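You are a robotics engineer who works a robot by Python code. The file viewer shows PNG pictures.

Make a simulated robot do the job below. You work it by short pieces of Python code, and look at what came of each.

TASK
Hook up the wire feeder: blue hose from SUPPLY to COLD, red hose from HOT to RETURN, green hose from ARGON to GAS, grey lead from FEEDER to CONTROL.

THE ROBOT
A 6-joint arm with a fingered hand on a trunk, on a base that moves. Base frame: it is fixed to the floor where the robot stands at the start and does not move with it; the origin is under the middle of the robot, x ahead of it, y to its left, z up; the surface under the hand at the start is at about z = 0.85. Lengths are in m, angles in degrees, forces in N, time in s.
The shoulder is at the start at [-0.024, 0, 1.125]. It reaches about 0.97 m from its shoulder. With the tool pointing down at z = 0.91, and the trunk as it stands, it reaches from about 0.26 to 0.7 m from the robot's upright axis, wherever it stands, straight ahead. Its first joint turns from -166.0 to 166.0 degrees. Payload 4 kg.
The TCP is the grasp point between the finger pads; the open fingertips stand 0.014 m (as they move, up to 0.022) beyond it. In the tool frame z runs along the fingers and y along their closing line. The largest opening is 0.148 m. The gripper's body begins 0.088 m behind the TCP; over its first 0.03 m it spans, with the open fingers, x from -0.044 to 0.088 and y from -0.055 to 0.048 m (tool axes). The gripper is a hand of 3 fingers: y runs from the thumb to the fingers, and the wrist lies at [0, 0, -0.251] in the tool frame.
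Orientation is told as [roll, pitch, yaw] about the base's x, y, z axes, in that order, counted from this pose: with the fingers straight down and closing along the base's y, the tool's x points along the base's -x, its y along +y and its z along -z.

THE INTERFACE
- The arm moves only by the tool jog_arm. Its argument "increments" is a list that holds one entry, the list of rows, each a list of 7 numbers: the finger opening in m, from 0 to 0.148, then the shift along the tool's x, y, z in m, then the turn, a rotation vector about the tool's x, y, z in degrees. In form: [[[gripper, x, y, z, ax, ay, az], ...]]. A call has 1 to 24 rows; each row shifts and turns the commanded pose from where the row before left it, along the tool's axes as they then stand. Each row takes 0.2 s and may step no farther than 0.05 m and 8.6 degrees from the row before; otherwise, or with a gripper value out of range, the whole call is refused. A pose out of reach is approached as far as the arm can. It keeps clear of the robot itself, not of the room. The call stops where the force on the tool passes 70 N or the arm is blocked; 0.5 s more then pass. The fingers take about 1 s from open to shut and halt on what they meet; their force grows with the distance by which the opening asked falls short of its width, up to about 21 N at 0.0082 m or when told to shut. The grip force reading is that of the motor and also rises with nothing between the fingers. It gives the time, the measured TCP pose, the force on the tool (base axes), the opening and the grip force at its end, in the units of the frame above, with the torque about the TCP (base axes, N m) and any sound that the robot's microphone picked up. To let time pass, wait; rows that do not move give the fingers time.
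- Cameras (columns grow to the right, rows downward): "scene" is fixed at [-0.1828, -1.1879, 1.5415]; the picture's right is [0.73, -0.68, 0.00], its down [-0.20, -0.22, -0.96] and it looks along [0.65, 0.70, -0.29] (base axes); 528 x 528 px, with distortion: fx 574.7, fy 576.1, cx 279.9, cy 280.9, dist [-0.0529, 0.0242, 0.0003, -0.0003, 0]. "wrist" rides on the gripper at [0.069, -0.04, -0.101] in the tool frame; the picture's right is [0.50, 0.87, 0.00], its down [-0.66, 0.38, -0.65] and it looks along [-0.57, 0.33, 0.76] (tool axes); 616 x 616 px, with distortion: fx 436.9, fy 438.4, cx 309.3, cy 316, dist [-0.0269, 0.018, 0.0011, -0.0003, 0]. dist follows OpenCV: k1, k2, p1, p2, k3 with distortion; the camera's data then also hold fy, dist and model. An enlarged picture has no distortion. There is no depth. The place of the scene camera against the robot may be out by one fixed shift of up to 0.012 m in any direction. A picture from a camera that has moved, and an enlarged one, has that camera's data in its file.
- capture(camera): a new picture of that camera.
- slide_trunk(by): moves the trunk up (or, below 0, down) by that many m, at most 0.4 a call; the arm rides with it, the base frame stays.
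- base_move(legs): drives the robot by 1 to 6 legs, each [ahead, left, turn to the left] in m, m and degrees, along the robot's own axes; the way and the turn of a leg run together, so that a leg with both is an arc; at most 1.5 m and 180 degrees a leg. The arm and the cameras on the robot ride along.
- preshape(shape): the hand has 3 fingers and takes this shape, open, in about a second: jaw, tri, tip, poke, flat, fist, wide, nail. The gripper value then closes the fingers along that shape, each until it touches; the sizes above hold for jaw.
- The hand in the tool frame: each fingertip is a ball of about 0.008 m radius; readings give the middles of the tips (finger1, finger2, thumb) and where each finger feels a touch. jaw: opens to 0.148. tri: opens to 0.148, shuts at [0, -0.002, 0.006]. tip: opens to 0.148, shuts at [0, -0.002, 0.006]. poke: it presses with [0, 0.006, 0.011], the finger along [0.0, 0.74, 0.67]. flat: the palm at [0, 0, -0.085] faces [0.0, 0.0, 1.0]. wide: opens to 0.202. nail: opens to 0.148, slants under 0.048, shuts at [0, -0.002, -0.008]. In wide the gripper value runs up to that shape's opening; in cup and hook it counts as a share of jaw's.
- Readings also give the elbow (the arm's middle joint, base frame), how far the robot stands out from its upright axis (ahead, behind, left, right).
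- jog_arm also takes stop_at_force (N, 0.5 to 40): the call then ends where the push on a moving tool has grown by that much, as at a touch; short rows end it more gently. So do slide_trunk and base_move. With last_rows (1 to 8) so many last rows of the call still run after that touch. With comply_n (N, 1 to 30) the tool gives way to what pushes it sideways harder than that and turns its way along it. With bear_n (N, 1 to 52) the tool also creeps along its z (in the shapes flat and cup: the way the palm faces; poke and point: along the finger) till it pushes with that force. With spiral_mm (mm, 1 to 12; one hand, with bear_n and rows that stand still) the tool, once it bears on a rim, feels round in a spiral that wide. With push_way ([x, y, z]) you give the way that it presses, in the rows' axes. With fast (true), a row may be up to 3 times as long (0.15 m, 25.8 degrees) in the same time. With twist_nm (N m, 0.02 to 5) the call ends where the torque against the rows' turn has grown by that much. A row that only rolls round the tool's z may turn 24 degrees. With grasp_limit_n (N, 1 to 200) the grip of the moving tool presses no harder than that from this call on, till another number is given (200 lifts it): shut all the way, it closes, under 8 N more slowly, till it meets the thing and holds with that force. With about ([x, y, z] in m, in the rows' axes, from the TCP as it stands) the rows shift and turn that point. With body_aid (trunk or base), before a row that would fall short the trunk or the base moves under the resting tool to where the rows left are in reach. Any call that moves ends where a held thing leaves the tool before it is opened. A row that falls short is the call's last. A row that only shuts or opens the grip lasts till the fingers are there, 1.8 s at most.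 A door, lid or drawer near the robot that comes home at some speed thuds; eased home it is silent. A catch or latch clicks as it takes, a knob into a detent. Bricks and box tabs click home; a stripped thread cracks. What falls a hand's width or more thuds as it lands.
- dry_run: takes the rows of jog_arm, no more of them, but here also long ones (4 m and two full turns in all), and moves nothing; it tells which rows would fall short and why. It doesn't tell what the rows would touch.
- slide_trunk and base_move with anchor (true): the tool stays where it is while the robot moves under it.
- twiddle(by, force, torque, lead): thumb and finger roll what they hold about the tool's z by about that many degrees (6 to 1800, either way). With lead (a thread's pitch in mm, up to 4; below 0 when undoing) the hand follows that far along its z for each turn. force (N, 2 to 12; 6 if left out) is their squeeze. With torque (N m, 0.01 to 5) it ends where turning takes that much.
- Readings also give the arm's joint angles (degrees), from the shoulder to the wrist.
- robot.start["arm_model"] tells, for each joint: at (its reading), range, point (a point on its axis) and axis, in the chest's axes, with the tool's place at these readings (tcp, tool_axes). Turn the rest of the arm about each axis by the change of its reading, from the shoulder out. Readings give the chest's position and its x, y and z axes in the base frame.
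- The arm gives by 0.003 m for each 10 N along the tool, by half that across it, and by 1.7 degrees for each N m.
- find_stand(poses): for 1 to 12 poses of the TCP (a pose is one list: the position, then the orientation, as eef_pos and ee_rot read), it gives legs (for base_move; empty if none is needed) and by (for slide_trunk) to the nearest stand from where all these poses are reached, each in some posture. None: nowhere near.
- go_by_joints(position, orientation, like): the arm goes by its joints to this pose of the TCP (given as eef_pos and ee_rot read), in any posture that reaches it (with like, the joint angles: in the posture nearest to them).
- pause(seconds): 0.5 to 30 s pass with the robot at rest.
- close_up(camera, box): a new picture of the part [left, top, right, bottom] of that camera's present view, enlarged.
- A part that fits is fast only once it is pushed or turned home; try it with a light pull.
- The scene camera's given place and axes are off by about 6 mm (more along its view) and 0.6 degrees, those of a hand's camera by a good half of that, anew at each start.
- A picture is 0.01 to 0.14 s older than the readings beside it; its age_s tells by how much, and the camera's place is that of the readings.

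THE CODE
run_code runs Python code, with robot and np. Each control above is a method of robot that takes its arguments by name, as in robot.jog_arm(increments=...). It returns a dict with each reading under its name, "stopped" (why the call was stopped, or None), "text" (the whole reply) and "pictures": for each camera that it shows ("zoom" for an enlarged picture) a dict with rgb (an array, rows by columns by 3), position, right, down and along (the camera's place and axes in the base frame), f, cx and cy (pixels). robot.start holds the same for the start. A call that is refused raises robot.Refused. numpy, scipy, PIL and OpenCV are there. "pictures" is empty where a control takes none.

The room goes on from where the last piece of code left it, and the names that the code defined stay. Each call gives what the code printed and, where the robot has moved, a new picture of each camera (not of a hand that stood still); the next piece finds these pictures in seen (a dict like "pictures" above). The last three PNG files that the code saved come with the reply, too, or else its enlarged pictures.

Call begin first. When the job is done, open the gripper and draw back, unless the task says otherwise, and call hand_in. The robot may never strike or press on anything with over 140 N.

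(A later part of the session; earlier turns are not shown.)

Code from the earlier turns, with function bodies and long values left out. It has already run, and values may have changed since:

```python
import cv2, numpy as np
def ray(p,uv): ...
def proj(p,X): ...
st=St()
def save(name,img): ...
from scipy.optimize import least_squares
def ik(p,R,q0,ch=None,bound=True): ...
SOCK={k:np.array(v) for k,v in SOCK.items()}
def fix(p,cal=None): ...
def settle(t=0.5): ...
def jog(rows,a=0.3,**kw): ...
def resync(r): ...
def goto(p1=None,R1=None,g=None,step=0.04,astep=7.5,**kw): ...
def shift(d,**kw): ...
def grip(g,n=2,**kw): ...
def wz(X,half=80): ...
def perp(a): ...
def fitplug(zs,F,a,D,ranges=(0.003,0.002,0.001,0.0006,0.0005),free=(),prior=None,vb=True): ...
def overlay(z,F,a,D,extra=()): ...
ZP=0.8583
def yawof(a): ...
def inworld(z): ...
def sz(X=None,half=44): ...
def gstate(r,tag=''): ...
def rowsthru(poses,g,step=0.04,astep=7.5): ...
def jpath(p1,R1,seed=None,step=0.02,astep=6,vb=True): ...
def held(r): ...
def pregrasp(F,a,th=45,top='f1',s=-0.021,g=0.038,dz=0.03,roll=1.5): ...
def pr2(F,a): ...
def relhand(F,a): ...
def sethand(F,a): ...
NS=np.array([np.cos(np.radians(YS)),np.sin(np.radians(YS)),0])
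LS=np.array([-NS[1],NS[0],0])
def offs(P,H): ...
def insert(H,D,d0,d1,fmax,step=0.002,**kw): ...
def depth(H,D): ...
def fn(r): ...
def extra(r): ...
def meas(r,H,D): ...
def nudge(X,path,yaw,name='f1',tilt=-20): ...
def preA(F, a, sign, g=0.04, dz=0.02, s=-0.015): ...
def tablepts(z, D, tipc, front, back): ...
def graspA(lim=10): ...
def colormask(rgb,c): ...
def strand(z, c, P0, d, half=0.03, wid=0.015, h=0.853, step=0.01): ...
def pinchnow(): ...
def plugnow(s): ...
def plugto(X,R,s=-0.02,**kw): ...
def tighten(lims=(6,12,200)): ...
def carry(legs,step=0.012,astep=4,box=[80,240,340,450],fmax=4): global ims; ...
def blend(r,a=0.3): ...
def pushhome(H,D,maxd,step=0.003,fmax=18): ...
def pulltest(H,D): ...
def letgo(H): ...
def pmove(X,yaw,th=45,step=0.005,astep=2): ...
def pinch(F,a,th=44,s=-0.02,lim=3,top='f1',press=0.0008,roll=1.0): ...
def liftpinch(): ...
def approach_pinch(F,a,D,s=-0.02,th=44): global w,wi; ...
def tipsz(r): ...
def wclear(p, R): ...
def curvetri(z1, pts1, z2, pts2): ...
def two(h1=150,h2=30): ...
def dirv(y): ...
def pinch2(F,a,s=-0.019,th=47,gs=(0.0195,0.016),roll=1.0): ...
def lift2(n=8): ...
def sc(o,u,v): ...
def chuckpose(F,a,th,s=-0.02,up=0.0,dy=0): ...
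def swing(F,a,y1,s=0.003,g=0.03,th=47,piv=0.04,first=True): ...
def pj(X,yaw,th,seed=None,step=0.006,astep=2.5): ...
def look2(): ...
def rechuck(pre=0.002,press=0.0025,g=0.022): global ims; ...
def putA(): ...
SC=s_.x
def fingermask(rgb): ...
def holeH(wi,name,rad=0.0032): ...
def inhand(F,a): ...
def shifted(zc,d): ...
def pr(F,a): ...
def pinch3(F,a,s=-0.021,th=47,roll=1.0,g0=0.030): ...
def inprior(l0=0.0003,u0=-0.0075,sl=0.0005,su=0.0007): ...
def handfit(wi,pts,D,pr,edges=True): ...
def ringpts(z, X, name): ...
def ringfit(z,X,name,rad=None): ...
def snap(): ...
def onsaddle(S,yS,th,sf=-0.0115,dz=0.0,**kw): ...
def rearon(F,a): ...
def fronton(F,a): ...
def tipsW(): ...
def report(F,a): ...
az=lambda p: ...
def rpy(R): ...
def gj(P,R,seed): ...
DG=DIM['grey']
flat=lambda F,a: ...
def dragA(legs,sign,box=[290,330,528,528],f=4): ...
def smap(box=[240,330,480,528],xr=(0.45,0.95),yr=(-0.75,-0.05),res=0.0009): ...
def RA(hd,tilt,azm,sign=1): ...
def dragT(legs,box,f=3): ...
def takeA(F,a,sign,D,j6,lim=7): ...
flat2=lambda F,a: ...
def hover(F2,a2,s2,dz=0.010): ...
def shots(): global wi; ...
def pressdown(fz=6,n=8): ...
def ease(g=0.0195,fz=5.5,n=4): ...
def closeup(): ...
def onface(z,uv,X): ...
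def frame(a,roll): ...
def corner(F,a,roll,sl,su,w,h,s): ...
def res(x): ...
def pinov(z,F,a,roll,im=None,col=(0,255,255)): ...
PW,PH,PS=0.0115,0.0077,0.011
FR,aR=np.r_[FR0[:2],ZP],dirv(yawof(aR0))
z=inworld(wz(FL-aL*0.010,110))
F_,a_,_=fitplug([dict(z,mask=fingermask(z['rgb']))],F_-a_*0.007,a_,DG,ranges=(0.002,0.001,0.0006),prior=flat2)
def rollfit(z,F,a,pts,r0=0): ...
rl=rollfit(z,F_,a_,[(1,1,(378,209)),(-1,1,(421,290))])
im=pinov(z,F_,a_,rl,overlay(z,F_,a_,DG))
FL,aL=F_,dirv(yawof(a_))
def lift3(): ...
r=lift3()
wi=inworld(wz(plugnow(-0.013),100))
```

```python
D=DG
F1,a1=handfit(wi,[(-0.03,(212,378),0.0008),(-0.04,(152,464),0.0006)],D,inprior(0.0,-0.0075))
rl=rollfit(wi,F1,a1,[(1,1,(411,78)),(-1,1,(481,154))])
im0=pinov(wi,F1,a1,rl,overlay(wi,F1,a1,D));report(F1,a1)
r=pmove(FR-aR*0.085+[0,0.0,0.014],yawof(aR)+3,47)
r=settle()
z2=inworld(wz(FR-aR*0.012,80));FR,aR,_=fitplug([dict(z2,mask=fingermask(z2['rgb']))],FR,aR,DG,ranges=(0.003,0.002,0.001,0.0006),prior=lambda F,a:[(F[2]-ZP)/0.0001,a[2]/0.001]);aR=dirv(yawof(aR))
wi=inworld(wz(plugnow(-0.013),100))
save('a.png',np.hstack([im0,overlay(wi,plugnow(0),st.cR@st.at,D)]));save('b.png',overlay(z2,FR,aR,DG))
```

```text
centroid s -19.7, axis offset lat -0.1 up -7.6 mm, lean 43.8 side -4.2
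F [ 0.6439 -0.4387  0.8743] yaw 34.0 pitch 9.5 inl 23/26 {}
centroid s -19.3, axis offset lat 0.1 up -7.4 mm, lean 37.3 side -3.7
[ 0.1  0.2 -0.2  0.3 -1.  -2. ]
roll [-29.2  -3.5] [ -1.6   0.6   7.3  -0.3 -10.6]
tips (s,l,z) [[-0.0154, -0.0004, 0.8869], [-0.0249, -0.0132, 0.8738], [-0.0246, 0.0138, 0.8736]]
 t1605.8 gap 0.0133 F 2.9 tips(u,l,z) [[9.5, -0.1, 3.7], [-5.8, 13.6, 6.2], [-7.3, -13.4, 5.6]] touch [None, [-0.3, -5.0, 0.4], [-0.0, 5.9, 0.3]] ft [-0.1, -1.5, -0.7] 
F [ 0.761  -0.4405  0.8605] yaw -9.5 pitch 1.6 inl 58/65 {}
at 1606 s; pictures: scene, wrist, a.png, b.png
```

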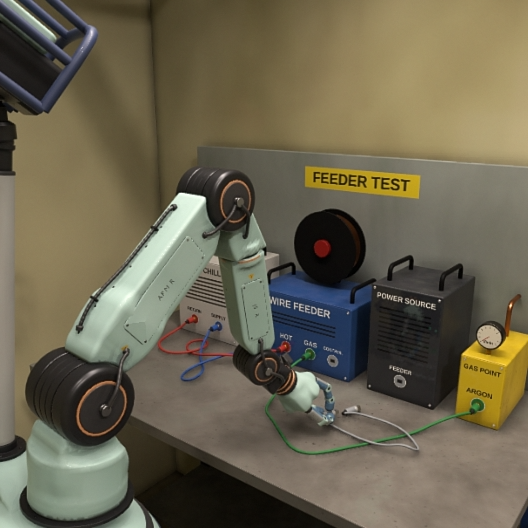

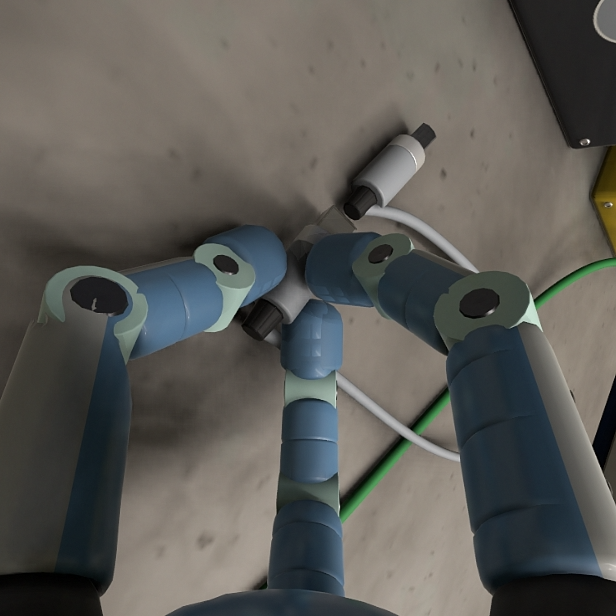

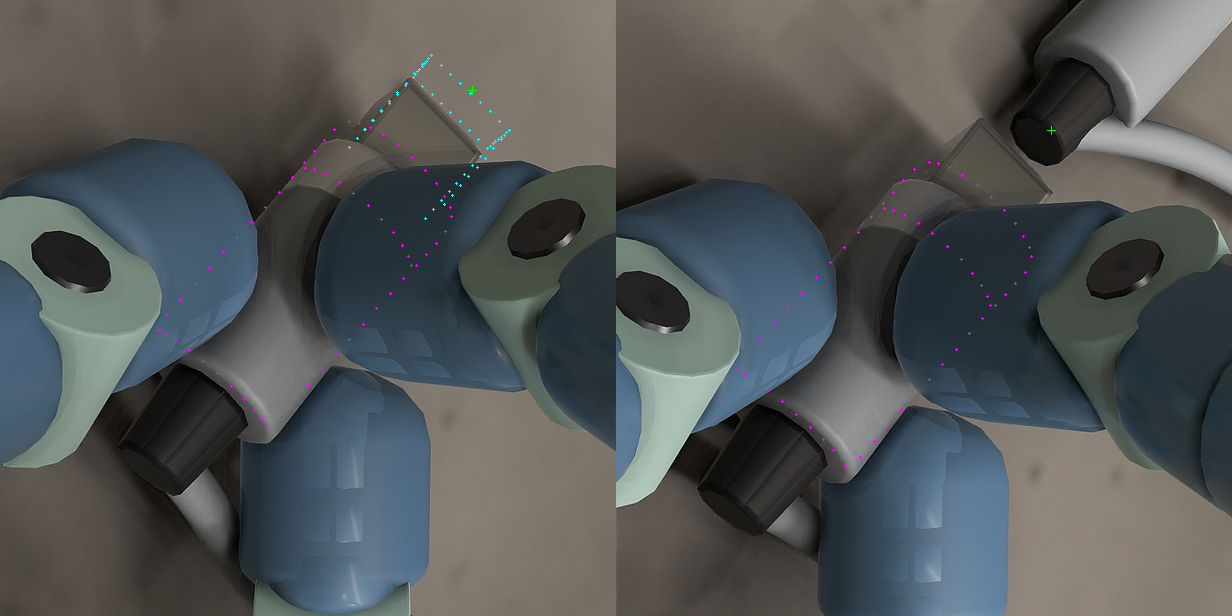

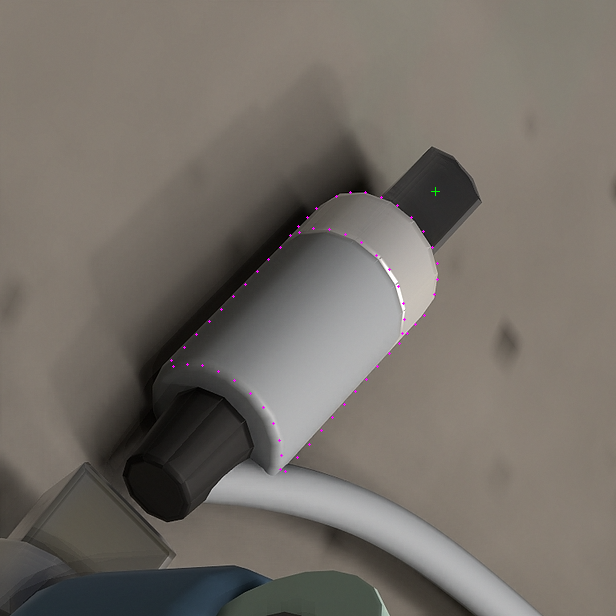

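```python
def greyfit(wi,axpts,corners,pr,r0=0,edges=True,extra=None):
    F0,a0=plugnow(0),st.cR@st.at;e1,e2=perp(a0);RL=[r0]
    def un(x):a=a0+x[3]*e1*30+x[4]*e2*30;return F0+x[:3],a/np.linalg.norm(a)
    def pt(F,a,rl=None):
        rl=RL[0] if rl is None else rl
        out=list(pr(F,a))
        for s,uv,sd in axpts:P=F+a*s;out+=list((proj(wi,P)-uv)/wi['f']*((P-wi['position'])@wi['along'])/sd)
        for sl,su,uv,sd in corners:P=corner(F,a,rl,sl,su,PW,PH,PS);out+=list((proj(wi,P)-uv)/wi['f']*((P-wi['position'])@wi['along'])/sd)
        if extra:out+=list(extra(F,a,rl))
        return out
    so=least_squares(lambda x:np.r_[pt(*un(x),r0+x[5]*3000),x/0.02],np.zeros(6),x_scale=1e-3);F,a=un(so.x);RL[0]=r0+so.x[5]*3000;relhand(F,a);print('roll %.1f'%RL[0],so.fun[:-6].round(1))
    if edges:
        wi['mask']=fingermask(wi['rgb'])
        for it in range(2):
            F,a,_=fitplug([wi],F,a,DG,ranges=(0.0006,),prior=pt,vb=it)
            RL[0]=least_squares(lambda x:pt(F,a,x[0]),[RL[0]]).x[0]
    sethand(F,a);st.lt=st.cR.T@frame(a,RL[0])[0];print('roll %.1f'%RL[0],np.round(pt(F,a),1));return F,a,RL[0]
F1,a1,rl=greyfit(wi,[(-0.03,(171,417),0.0008),(-0.04,(114,503),0.0005)],[(1,1,(364,117),0.0002),(-1,1,(436,192),0.0002)],inprior(0.0,-0.0078))
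im0=pinov(wi,F1,a1,rl,overlay(wi,F1,a1,D));report(F1,a1)
def todepth(z,F):o=z['position'];return o+(F-o)*(ZP-o[2])/(F[2]-o[2])
print(FR,todepth(z2,FR));FR=(np.r_[FR[:2],ZP]+2*todepth(z2,FR))/3
r=hover(FR,aR,-0.019);save('c.png',im0)
```

```text
centroid s -19.8, axis offset lat 0.0 up -7.7 mm, lean 50.8 side 1.4
roll -22.2 [ 0.   0.2  0.1  1.3 -0.2 -0.6  0.3  0.3 -0.3 -0.4]
F [ 0.6999 -0.4253  0.8678] yaw -6.5 pitch -2.0 inl 33/36 {}
centroid s -19.2, axis offset lat 0.5 up -7.7 mm, lean 49.0 side -0.2
roll -23.2 [ 1.   0.1  0.1  2.3 -0.3  1.1  0.3  0.9  0.9 -0.4]
tips (s,l,z) [[-0.0141, 0.0006, 0.8847], [-0.0227, -0.0131, 0.8718], [-0.0241, 0.0139, 0.8711]]
[ 0.761  -0.4405  0.8605] [ 0.7633 -0.4422  0.8583]
pinch s -0.02351268393449352
 t1611.5 gap 0.0133 F 2.9 tips(u,l,z) [[9.5, -0.1, 3.7], [-5.8, 13.6, 6.2], [-7.3, -13.4, 5.6]] touch [None, [-0.8, -5.4, 1.0], [-0.5, 5.5, -0.2]] ft [-0.1, 0.6, 0.0] 
 t1612.7 gap 0.0133 F 2.8 tips(u,l,z) [[9.5, -0.1, 3.7], [-5.8, 13.6, 6.2], [-7.3, -13.4, 5.6]] touch [None, [-1.2, -4.9, 0.6], [-0.5, 5.7, -0.2]] ft [-0.7, 1.4, -0.9] 
[-4.3, 35.5, 0.0, 115.9, 23.4, -27.2, 48.3]
at 1613 s; pictures: scene, wrist, a.png, b.png, c.png
```

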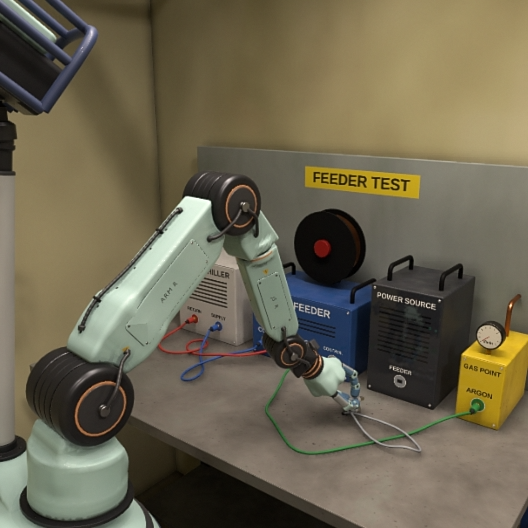

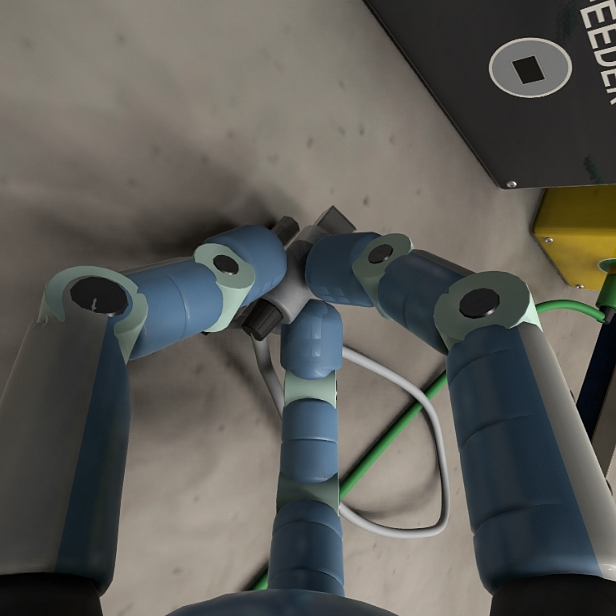

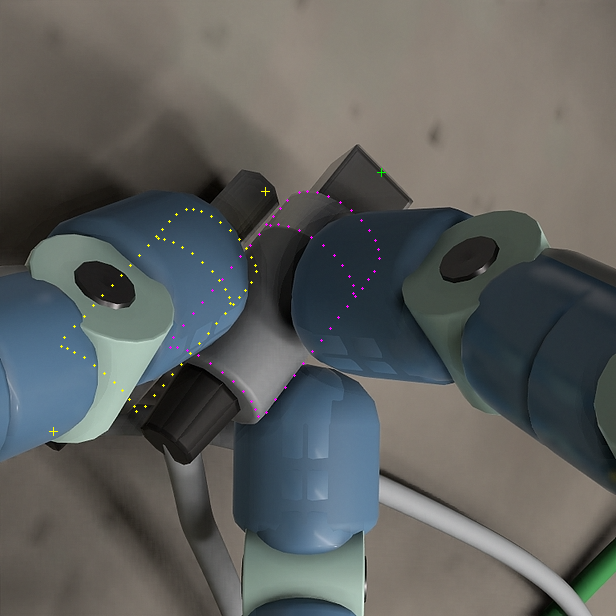

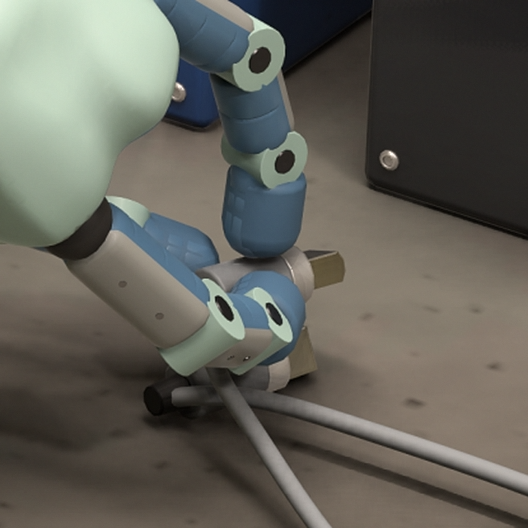

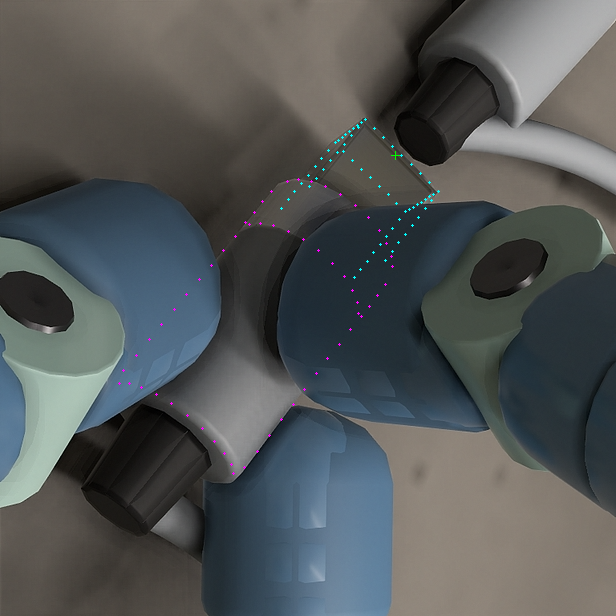

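```python
r=pressdown(6,9)
```

```text
t1613.8 gap 0.0133 F 3.0 tips(u,l,z) [[9.5, -0.1, 3.7], [-5.8, 13.6, 6.2], [-7.3, -13.4, 5.6]] touch [None, [-0.4, -6.0, 0.2], [-1.7, 5.6, 0.6]] ft [0.6, 0.3, -0.2] 
0 t1614.5 gap 0.0133 F 3.2 tips(u,l,z) [[9.5, -0.1, 3.7], [-5.8, 13.6, 6.2], [-7.3, -13.4, 5.6]] touch [None, [-1.2, -5.4, 0.5], [-0.3, 6.5, 0.3]] ft [0.2, 0.1, -0.1] 
1 t1615.1 gap 0.0133 F 2.5 tips(u,l,z) [[9.5, -0.1, 3.7], [-5.8, 13.6, 6.2], [-7.3, -13.4, 5.6]] touch [None, [-1.3, -4.9, 1.0], [0.1, 6.3, -0.1]] ft [-0.1, 0.1, 0.3] 
2 t1615.8 gap 0.0133 F 3.4 tips(u,l,z) [[10.8, 0.1, 4.0], [-5.8, 13.6, 6.2], [-7.3, -13.4, 5.6]] touch [None, [-2.3, -4.8, 1.0], [-0.4, 6.0, 0.3]] ft [-0.1, -0.3, 0.6] 
3 t1616.4 gap 0.0133 F 3.1 tips(u,l,z) [[10.8, 0.1, 4.0], [-5.8, 13.6, 6.2], [-7.3, -13.4, 5.6]] touch [[-3.8, 0.4, 8.6], [-0.9, -5.0, 1.1], [-1.0, 6.5, 0.0]] ft [-0.6, 0.4, 2.5] 
4 t1616.9 gap 0.0131 F 3.2 tips(u,l,z) [[10.8, 0.1, 4.0], [-5.8, 13.6, 6.2], [-7.3, -13.4, 5.6]] touch [[-2.6, -0.7, 9.2], [-0.7, -5.4, 0.8], [-0.4, 6.3, 0.7]] ft [0.0, -0.5, 3.9] 
5 t1617.4 gap 0.0132 F 3.0 tips(u,l,z) [[10.8, 0.1, 4.0], [-4.2, 14.0, 5.3], [-7.3, -13.4, 5.6]] touch [[-3.8, 0.1, 8.8], [-2.4, -4.6, 1.3], [-0.0, 6.9, 1.0]] ft [-0.3, -1.1, 6.4] 
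[0.89   0.8781 0.8757]
 t1617.9 gap 0.0132 F 3.2 tips(u,l,z) [[10.8, 0.1, 4.0], [-4.2, 14.0, 5.3], [-7.3, -13.4, 5.6]] touch [[-2.9, 0.4, 9.8], [-0.4, -5.4, 1.6], [-0.2, 7.3, 0.4]] ft [-0.6, 0.3, 5.8]
at 1618 s; pictures: scene, wrist, a.png, b.png
```

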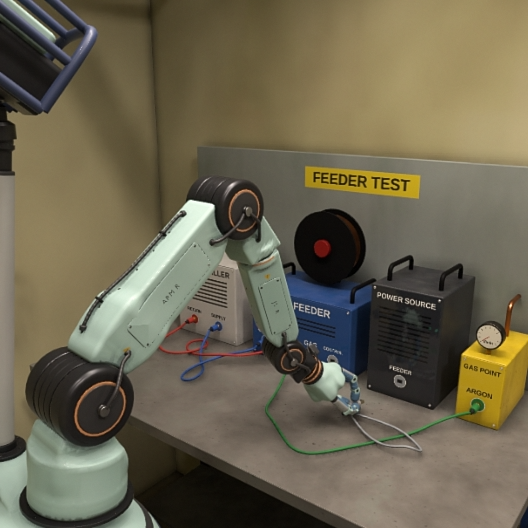

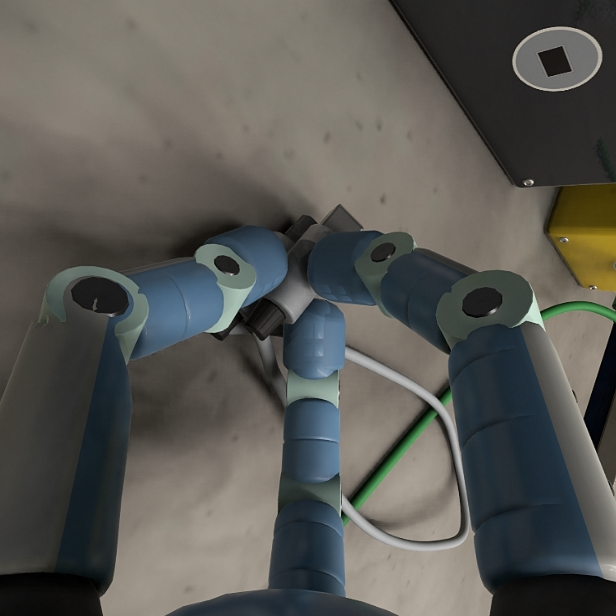

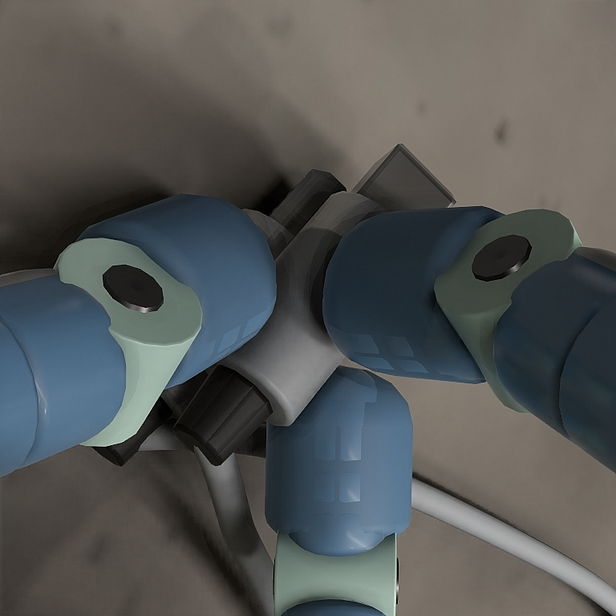

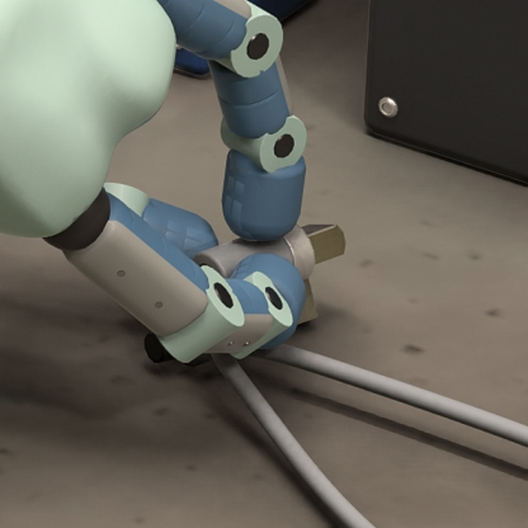

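```python
def ease(g=0.0195,dz=0.0015,fz=5.5,n=5):
    r=shift([0,0,-dz],step=dz/2+1e-5,g=g,a=0,grasp_limit_n=200);gstate(r);print(tipsz(r))
    r=settle();resync(r);gstate(r)
    for i in range(n):
        if r['ft_force'][2]>fz:break
        r=shift([0,0,-0.001],step=0.001,a=0);gstate(r,i);print(tipsz(r))
    shots();return r
r=ease(0.018,0.003)
```

```text
t1618.8 gap 0.0183 F 0.0 tips(u,l,z) [[15.9, 0.5, 4.6], [-6.0, 17.0, 5.5], [-8.5, -14.6, 7.0]] touch [[-3.0, 0.4, 7.9], None, None] ft [-0.5, -0.6, 5.3] 
[0.8883 0.8715 0.8687]
 t1619.3 gap 0.0181 F 0.0 tips(u,l,z) [[16.1, -0.7, 5.5], [-6.0, 17.0, 5.5], [-8.5, -14.6, 7.0]] touch [[-2.8, 1.2, 6.7], None, None] ft [0.5, 0.2, 6.1]
at 1619 s; pictures: scene, wrist, a.png, b.png
```

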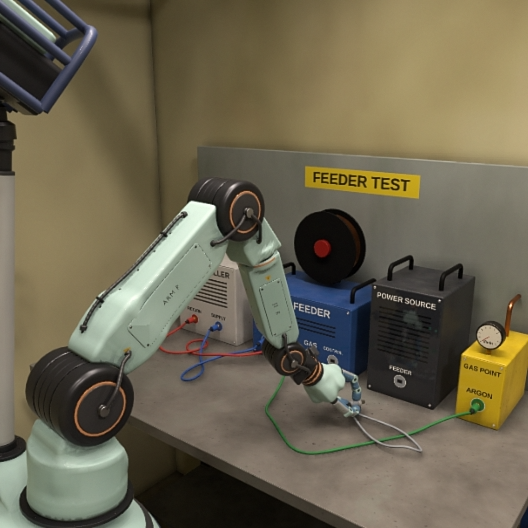

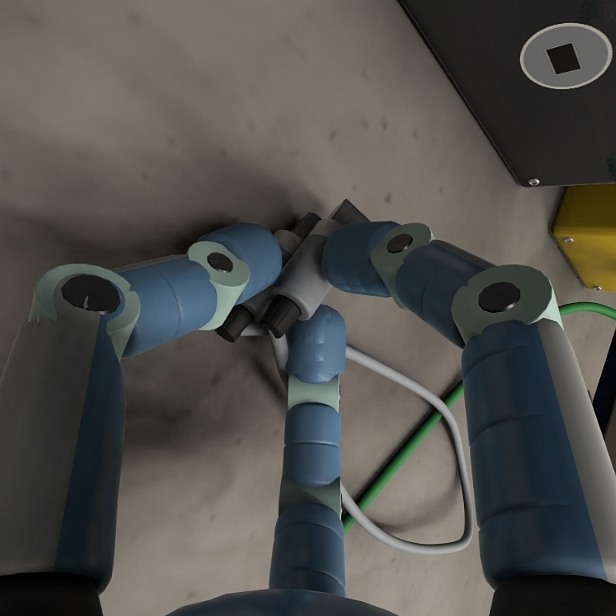

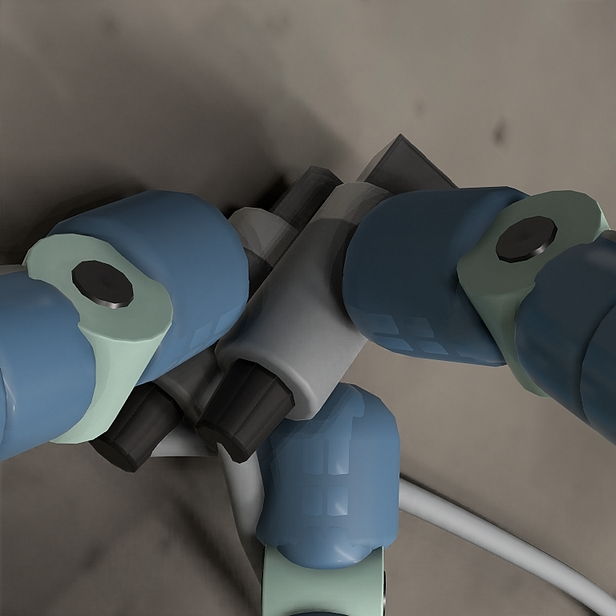

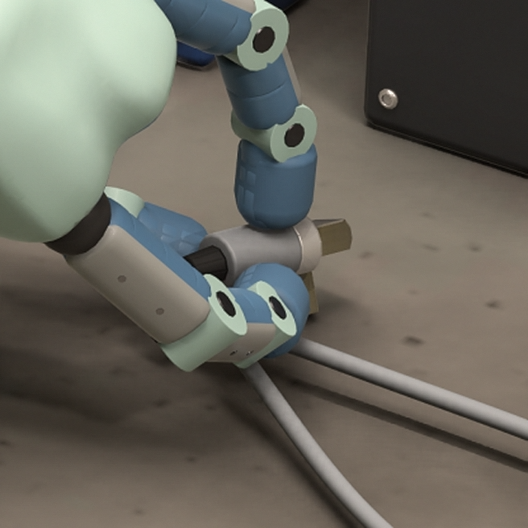

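```python
r=closeup()
wi=inworld(wz(st.cp+st.cR@np.array([0,0,0.010]),90));zs=sz(plugnow(0),22);zc=fix(zs,SC)
save('a.png',np.clip(wi['rgb']*1.6,0,255));save('b.png',zs['rgb'])
```

```text
t1620.6 gap 0.0123 F 3.0 tips(u,l,z) [[15.2, 0.3, 6.2], [-6.8, 14.6, 5.6], [-6.8, -11.1, 5.7]] touch [[-2.7, 0.7, 5.8], [1.8, -4.9, -0.4], [0.8, 4.5, -0.5]] ft [0.4, 0.9, 4.5] 
[0.8866 0.8709 0.8709]
0 t1621.1 gap 0.0124 F 3.3 tips(u,l,z) [[15.2, 0.3, 6.2], [-6.8, 14.6, 5.6], [-6.8, -11.1, 5.7]] touch [[-2.4, 0.1, 4.8], [2.0, -5.2, -1.1], [1.1, 5.4, -0.6]] ft [-0.8, 0.8, 2.7] 
1 t1621.7 gap 0.012 F 2.8 tips(u,l,z) [[14.6, 0.6, 6.3], [-6.8, 14.6, 5.6], [-7.5, -11.6, 6.4]] touch [[-2.6, -0.9, 6.0], [1.7, -5.9, -1.0], [1.6, 5.3, -1.9]] ft [0.0, -0.3, 1.4] 
2 t1622.3 gap 0.0119 F 2.9 tips(u,l,z) [[15.3, -0.1, 5.8], [-7.1, 14.1, 6.6], [-7.5, -11.6, 6.4]] touch [[-5.7, 0.3, 2.9], [1.4, -6.0, -1.2], [1.8, 5.8, -1.6]] ft [-0.8, 0.1, 0.5] 
3 t1623.0 gap 0.012 F 2.3 tips(u,l,z) [[13.5, 0.0, 6.5], [-7.1, 14.1, 6.6], [-7.5, -11.6, 6.4]] touch [[-4.8, 0.2, 2.3], [2.5, -4.8, -1.4], [1.8, 5.1, -1.6]] ft [0.5, 0.3, -0.3] 
 t1624.2 gap 0.0121 F 4.8 tips(u,l,z) [[13.5, 0.0, 6.5], [-6.8, 13.8, 7.0], [-7.5, -11.6, 6.4]] touch [[-5.2, -0.1, 1.6], [1.9, -4.3, -1.9], [1.8, 5.9, -1.4]] ft [0.8, 0.4, 0.1] 
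 t1625.3 gap 0.0121 F 5.3 tips(u,l,z) [[13.5, 0.0, 6.5], [-6.8, 13.8, 7.0], [-7.5, -11.6, 6.4]] touch [[-5.3, 0.0, 2.9], [1.6, -4.8, -2.6], [1.6, 5.8, -2.3]] ft [-1.2, -0.6, 0.4]
at 1626 s; pictures: scene, wrist, a.png, b.png
```

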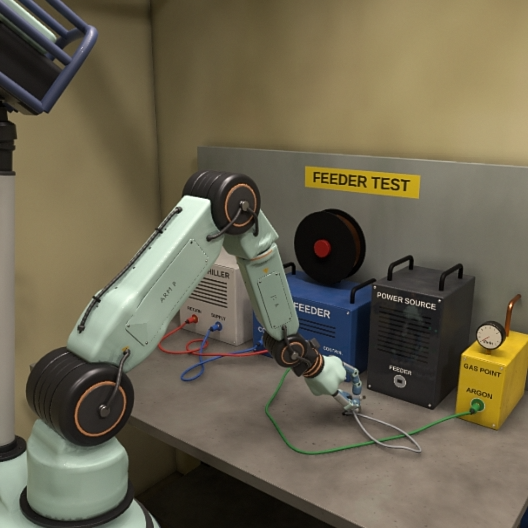

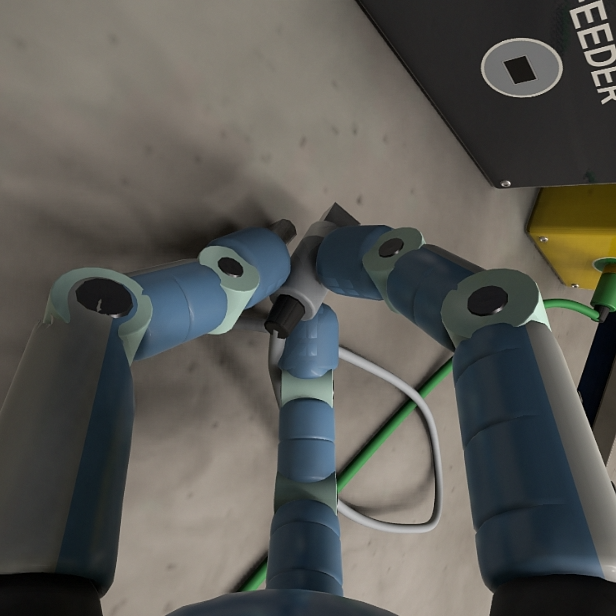

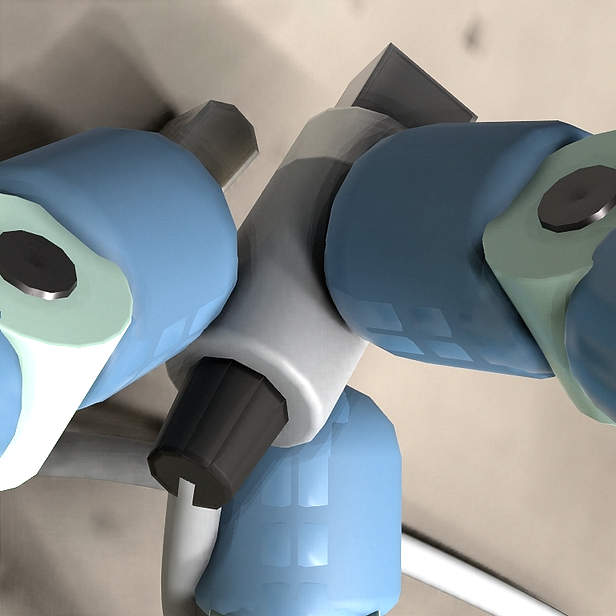

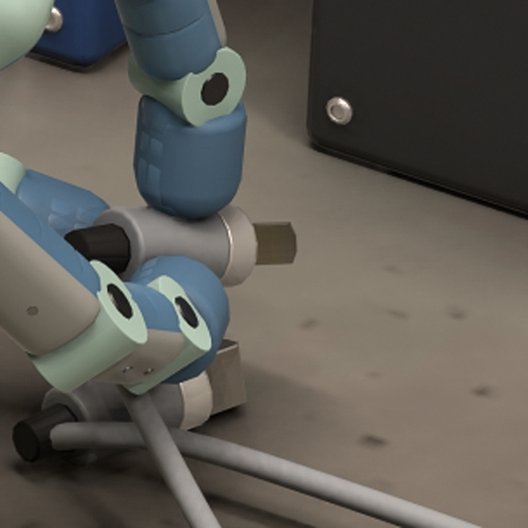

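```python
F1,a1,rl=greyfit(wi,[(-0.03,(243,379),0.0008),(-0.04,(190,477),0.0005)],[(1,1,(391,43),0.0002),(-1,1,(478,120),0.0002)],inprior(0.001,-0.0025,0.0007,0.001),r0=-28)
save('a.png',np.hstack([np.clip(pinov(wi,F1,a1,rl,overlay(wi,F1,a1,D))*1.3,0,255),cv2.resize(pinov(zc,F1,a1,rl),(616,616))]));report(F1,a1)
def aimg(H,depth,droll=0):
    A=np.stack([st.at,st.lt-st.at*(st.lt@st.at),np.zeros(3)],1);A[:,1]/=np.linalg.norm(A[:,1]);A[:,2]=np.cross(A[:,0],A[:,1])
    l,u=frame(NS,droll);R=np.stack([NS,l,u],1)@A.T
    return H+NS*depth-R@(st.Ft+st.at*DG['Lp']),R
H=SOCK['FEEDER'].copy()
for d in (-0.035,0.02):
    p,R=aimg(H,d);print(p,ik(p,R,st.r['joint angles']),wclear(p,R),(p+R@[0,0,-0.251]).round(3))
for c in ([0.088,-0.055,-0.088],[-0.044,-0.055,-0.088],[-0.044,0.048,-0.088],[0.088,0.048,-0.088],[-0.045,0.026,-0.04]): print((p+R@np.array(c)).round(3))
```

```text
centroid s -22.7, axis offset lat 0.9 up -2.1 mm, lean 61.4 side 1.1
roll -24.4 [-0.1  0.4 -0.3  1.1 -0.1 -0.5  0.8  0.8 -0.7 -0.9]
F [ 0.7696 -0.4442  0.8871] yaw -10.6 pitch -14.7 inl 34/38 {}
centroid s -23.0, axis offset lat 1.1 up -2.2 mm, lean 61.9 side 1.1
roll -23.9 [ 0.2  0.3 -0.1  1.1  0.4 -0.7  0.6  1.  -1.2 -0.7]
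tips (s,l,z) [[-0.0121, 0.0012, 0.9046], [-0.0253, -0.0128, 0.8893], [-0.0267, 0.0126, 0.8892]]
[ 0.8074 -0.489   0.9061] (array([ 15.9,  47.1,   0. , 102.5, -50. , -49.5, 107.4]), 0.0) 0.29723089199672564 [ 0.599 -0.579  1.013]
[ 0.8616 -0.4793  0.9061] (array([ 13.4,  51.1,   0. ,  91. , -52.6, -43.8, 114.1]), 0.0) 0.24223089199672565 [ 0.653 -0.569  1.013]
[ 0.797 -0.441  1.02 ]
[ 0.749 -0.471  0.901]
[ 0.792 -0.564  0.906]
[ 0.841 -0.534  1.026]
[ 0.823 -0.527  0.884]
at 1626 s; pictures: a.png
```

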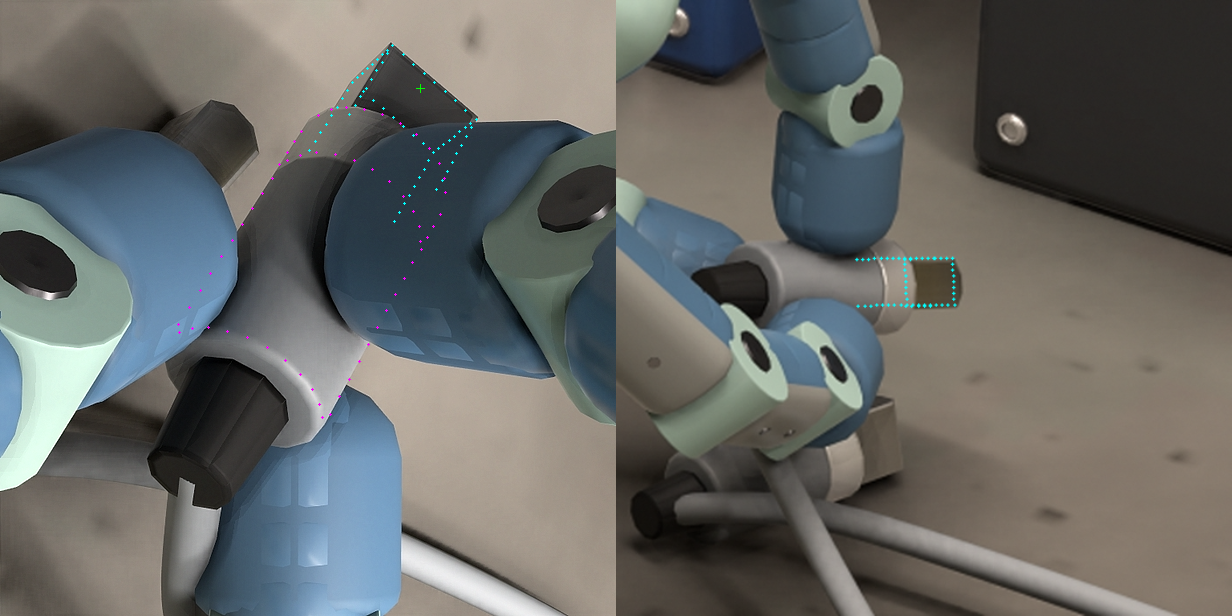

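```python
def rectfit(z,X):
    uv=proj(z,X);s=z['f']/((X-z['position'])@z['along'])
    g=cv2.GaussianBlur(z['rgb'].astype(np.float32).mean(2),(0,0),1.0)
    # rectify onto the face
    res=0.00008;k=np.arange(-220,221)*res;A,B=np.meshgrid(-k,-k)
    P=X+A[...,None]*LS+B[...,None]*np.array([0,0,1.]);q=proj(z,P.reshape(-1,3)).reshape(A.shape+(2,)).astype(np.float32)
    im=cv2.remap(z['rgb'],q[...,0],q[...,1],cv2.INTER_LINEAR);G=cv2.remap(g,q[...,0],q[...,1],cv2.INTER_LINEAR)
    dark=np.median(G[205:235,205:235]);lite=np.median(G[np.hypot(A,B).__sub__(0.0115).__abs__()<0.001])
    n,lab,stt,cen=cv2.connectedComponentsWithStats((G<(dark+lite)/2).astype(np.uint8));i=lab[220,220]
    (cx,cy),(w,h),an=cv2.minAreaRect(np.argwhere(lab==i)[:,::-1].astype(np.float32))
    Hh=X-LS*(cx-220)*res-np.array([0,0,1.])*(cy-220)*res
    print('rect',Hh,offs(Hh,X).round(2),'size %.2f %.2f ang %.1f'%(w*res*1e3,h*res*1e3,an));return Hh,im
p,R=aimg(H,-0.03,1.0)
r=shift([0,0,0.01],step=0.004)
path=jpath(p,R,None,step=0.006,astep=2.5);n=len(path)
for k in range(2):
    r=jog(rowsthru(path[k*n//2:(k+1)*n//2],st.g));gstate(r,k)
    if not held(r) or np.linalg.norm(r['ft_force'])>4:print('HALT');break
r=settle()
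wi=inworld(wz(plugnow(-0.014),90));wh=inworld(wz(H,60))
Hn,imr=rectfit(wh,H)
def rollnow():
    a=st.cR@st.at;l,u=frame(a,0);v=st.cR@st.lt;return np.degrees(np.arctan2(v@u,v@l))
def ovg(z,extra=()):return pinov(z,plugnow(0),st.cR@st.at,rollnow(),overlay(z,plugnow(0),st.cR@st.at,DG,extra))
save('a.png',np.clip(ovg(wi)*1.5,0,255));save('b.png',imr);zs=sz(plugnow(0),26);zc=fix(zs,SC);save('c.png',zs['rgb'])
```

```text
q [ -4.1  33.8   0.  116.2  24.4 -25.9  47. ] -> [ 15.8  47.6   0.  101.3 -50.8 -49.4 109.2] err 0.0 dev 0.038 n 24
0 t1629.4 gap 0.0123 F 5.3 tips(u,l,z) [[13.0, -0.2, 6.0], [-6.8, 13.8, 7.0], [-7.5, -11.6, 6.4]] touch [[-5.9, 1.0, 2.5], [2.0, -4.9, -1.9], [2.4, 5.6, -1.0]] ft [-0.3, 1.2, -0.9] 
1 t1632.4 gap 0.0123 F 4.9 tips(u,l,z) [[13.0, -0.2, 6.0], [-6.8, 13.8, 7.0], [-7.5, -11.6, 6.4]] touch [[-6.0, 0.7, 2.1], [1.3, -4.9, -2.4], [1.5, 5.5, -1.1]] ft [0.1, 0.8, -0.3] 
rect [ 0.8821 -0.473   0.9001] [-0.    1.44 -0.96] size 9.12 13.12 ang 90.0
at 1633 s; pictures: scene, wrist, a.png, b.png, c.png
```

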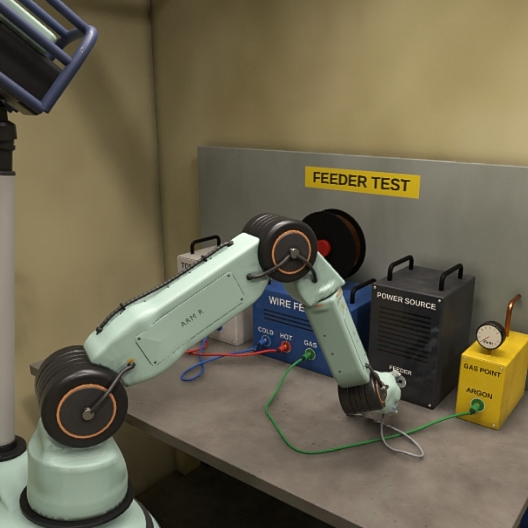

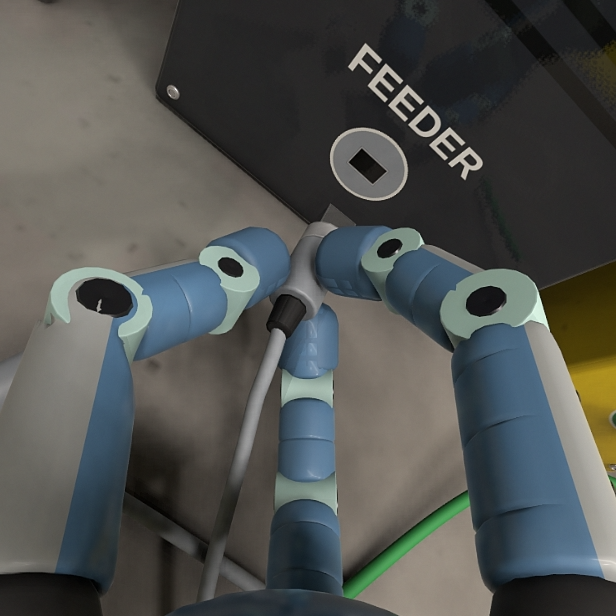

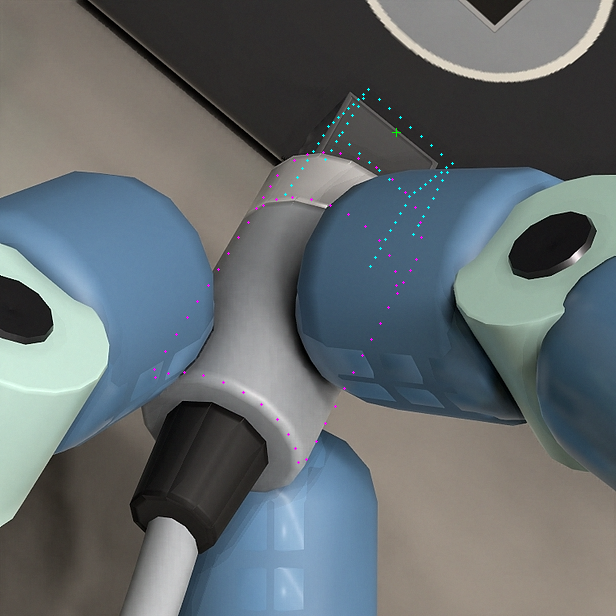

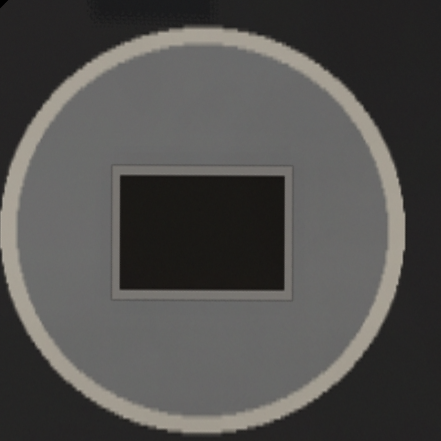

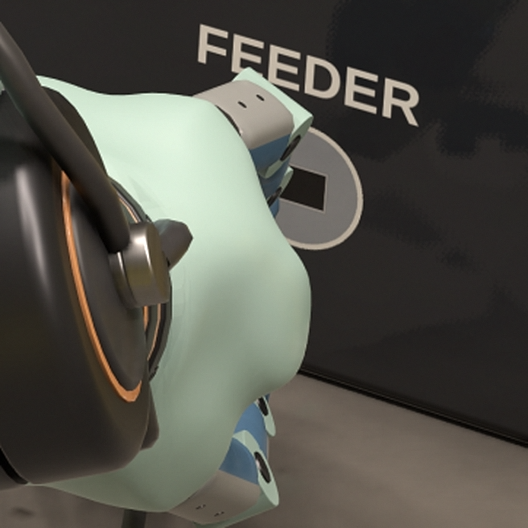

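```python
wp=inworld(wz(plugnow(0.006),36));save('a.png',np.clip(wp['rgb'].astype(float)*2.6,0,255))
save('b.png',np.clip(wi['rgb'].astype(float)*1.8,0,255))
```

```text
at 1633 s; pictures: a.png, b.png
```

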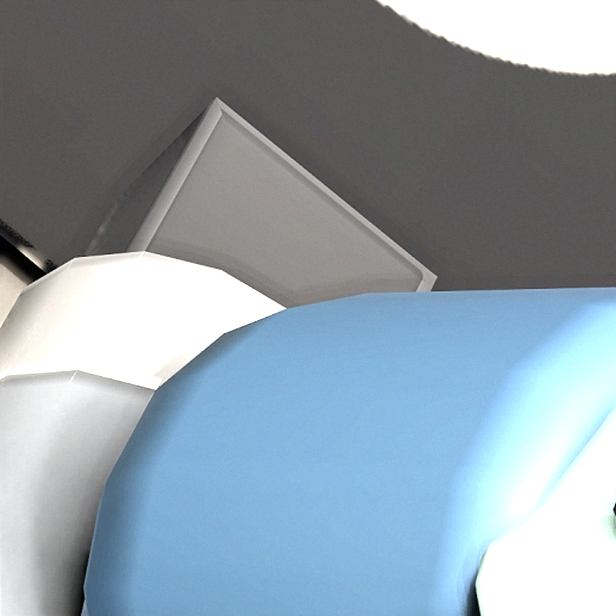

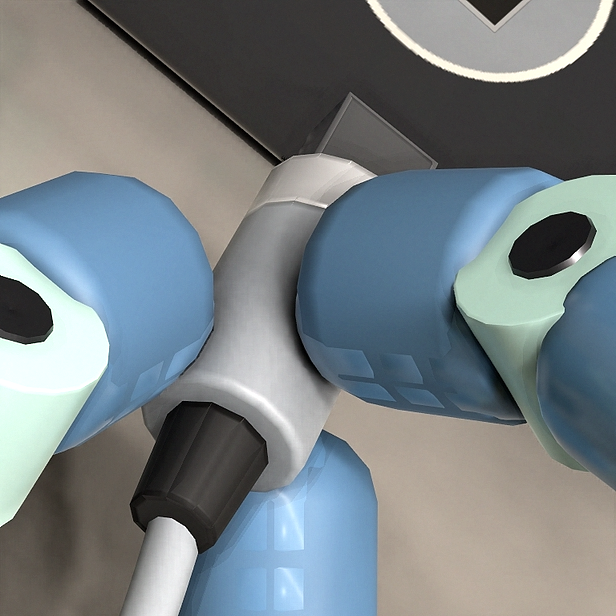

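```python
def conv(za,zb,uv):o,d=ray(za,uv);return proj(zb,o+d*0.14)
F1,a1,rl=greyfit(wi,[(-0.03,(218,421),0.0008),(-0.04,(168,520),0.0005)],[(1,1,conv(wp,wi,(217,97)),0.00015),(-1,1,conv(wp,wi,(437,277)),0.00015),(1,-1,conv(wp,wi,(117,208)),0.0003)],inprior(0.001,-0.0025,0.0006,0.0008),r0=0)
im0=np.clip(ovg(wi)*1.5,0,255)
H=Hn
p,R=aimg(H,-0.006,0);r=goto(p,R,step=0.004,astep=2);r=settle();gstate(r);print(meas(r,H,D),r['joint angles'])
wp=inworld(wz(plugnow(0.010),50));im=ovg(wp,[H])
for c in [(1,1),(-1,1),(-1,-1),(1,-1)]:cv2.drawMarker(im,tuple(int(round(x)) for x in proj(wp,corner(H,NS,0,*c,0.0131,0.0091,0))),(255,255,0),cv2.MARKER_CROSS,9,1)
save('a.png',np.hstack([im0,np.clip(im*1.8,0,255)]))
```

```text
centroid s -22.7, axis offset lat 0.7 up -2.2 mm, lean 64.5 side 1.4
roll -1.5 [-0.5  0.3 -0.2  1.3  0.2 -0.5  0.2  1.  -0.7 -0.5  0.9 -0.8]
F [ 0.8394 -0.4816  0.9005] yaw 11.4 pitch -1.8 inl 34/40 {}
centroid s -22.5, axis offset lat 1.0 up -2.2 mm, lean 64.1 side 0.7
roll -1.5 [-0.1  0.4 -0.1  1.7  0.5  0.4  0.5  0.8  0.1 -1.   1.2 -1. ]
 t1635.3 gap 0.0123 F 5.2 tips(u,l,z) [[13.0, -0.2, 6.0], [-6.8, 13.8, 7.0], [-7.5, -11.6, 6.4]] touch [[-5.0, 0.7, 2.4], [1.4, -4.8, -1.6], [1.5, 5.4, -1.7]] ft [0.9, -0.4, 0.3] 
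[-5.3  0.3 -0.8] [14.5, 50.0, 0.0, 97.2, -48.6, -49.6, 110.3]
at 1635 s; pictures: scene, wrist, a.png
```

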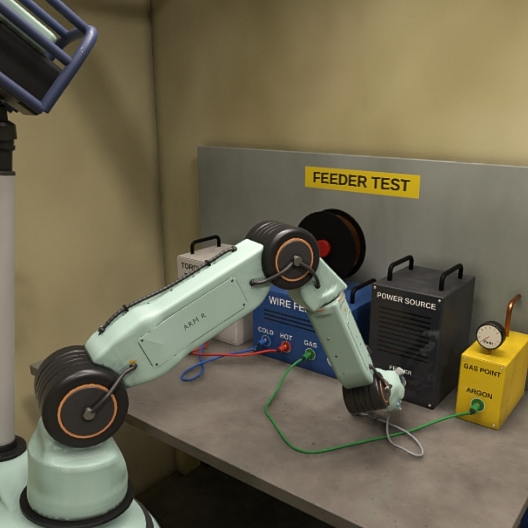

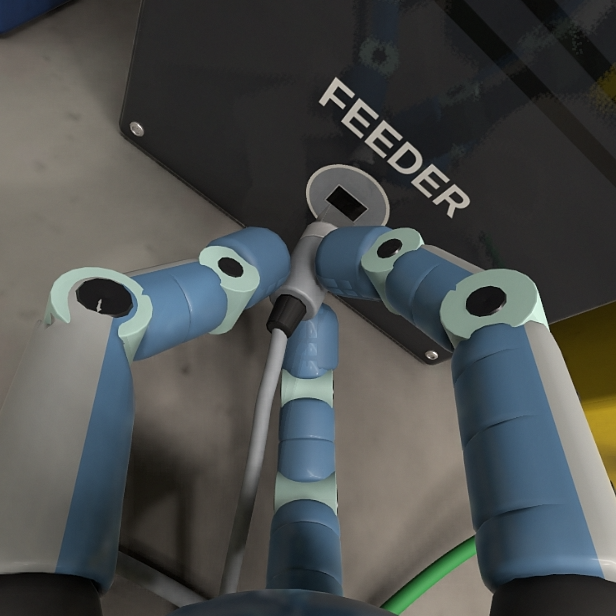

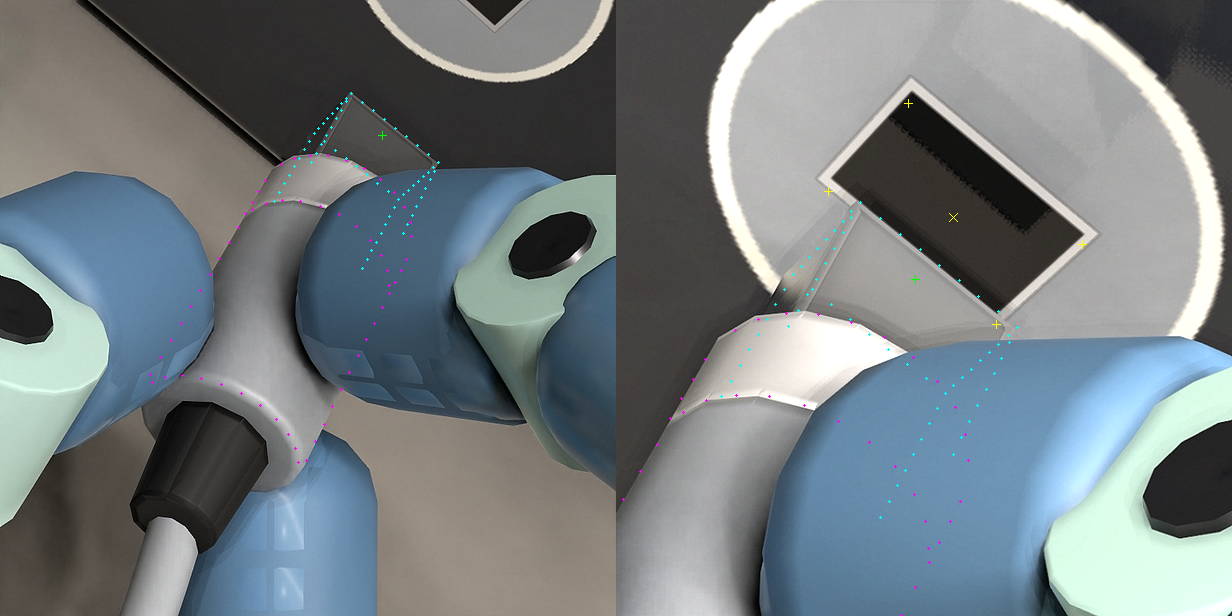

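```python
H=Hn+[0,0,0.0005]
p,R=aimg(H,-0.003,0);r=goto(p,R,step=0.002,astep=2,a=0);print(meas(r,H,D))
for i in range(9):
    r=shift(NS*0.0015,step=0.00075,a=0);print(depth(H,D).round(1),meas(r,H,D),fn(r),r['gripper_force'],extra(r))
    if fn(r)[0]<-2.5 or not held(r):break
r=settle();print(fn(r),r.get('mean force'))
wp=inworld(wz(plugnow(0.004),55));save('a.png',np.clip(ovg(wp,[H])*1.8,0,255))
```

```text
[-3.9  1.2 -0. ]
[-1.5  0.   0. ] [-1.1 -0.7 -1.1] [ 0.2 -0.2 -0.7] 5.1 []
[0. 0. 0.] [-0.8  0.1 -1.3] [-0.5 -0.4  0.3] 4.5 []
[1.5 0.  0. ] [ 0.4  0.3 -0.7] [ 0.3  0.1 -0.2] 5.3 []
[3. 0. 0.] [ 1.9  0.  -0.1] [-1.8  0.  -0.1] 4.6 []
[4.5 0.  0. ] [ 3.2 -0.4  0.7] [-2.4 -0.1 -0.3] 7.0 []
[6. 0. 0.] [ 5.1  1.1 -1. ] [-5.6  0.5  0.5] 6.9 []
[-3.2  0.4 -0.1] [-3.94, -0.17, 0.0]
at 1641 s; pictures: scene, wrist, a.png
```

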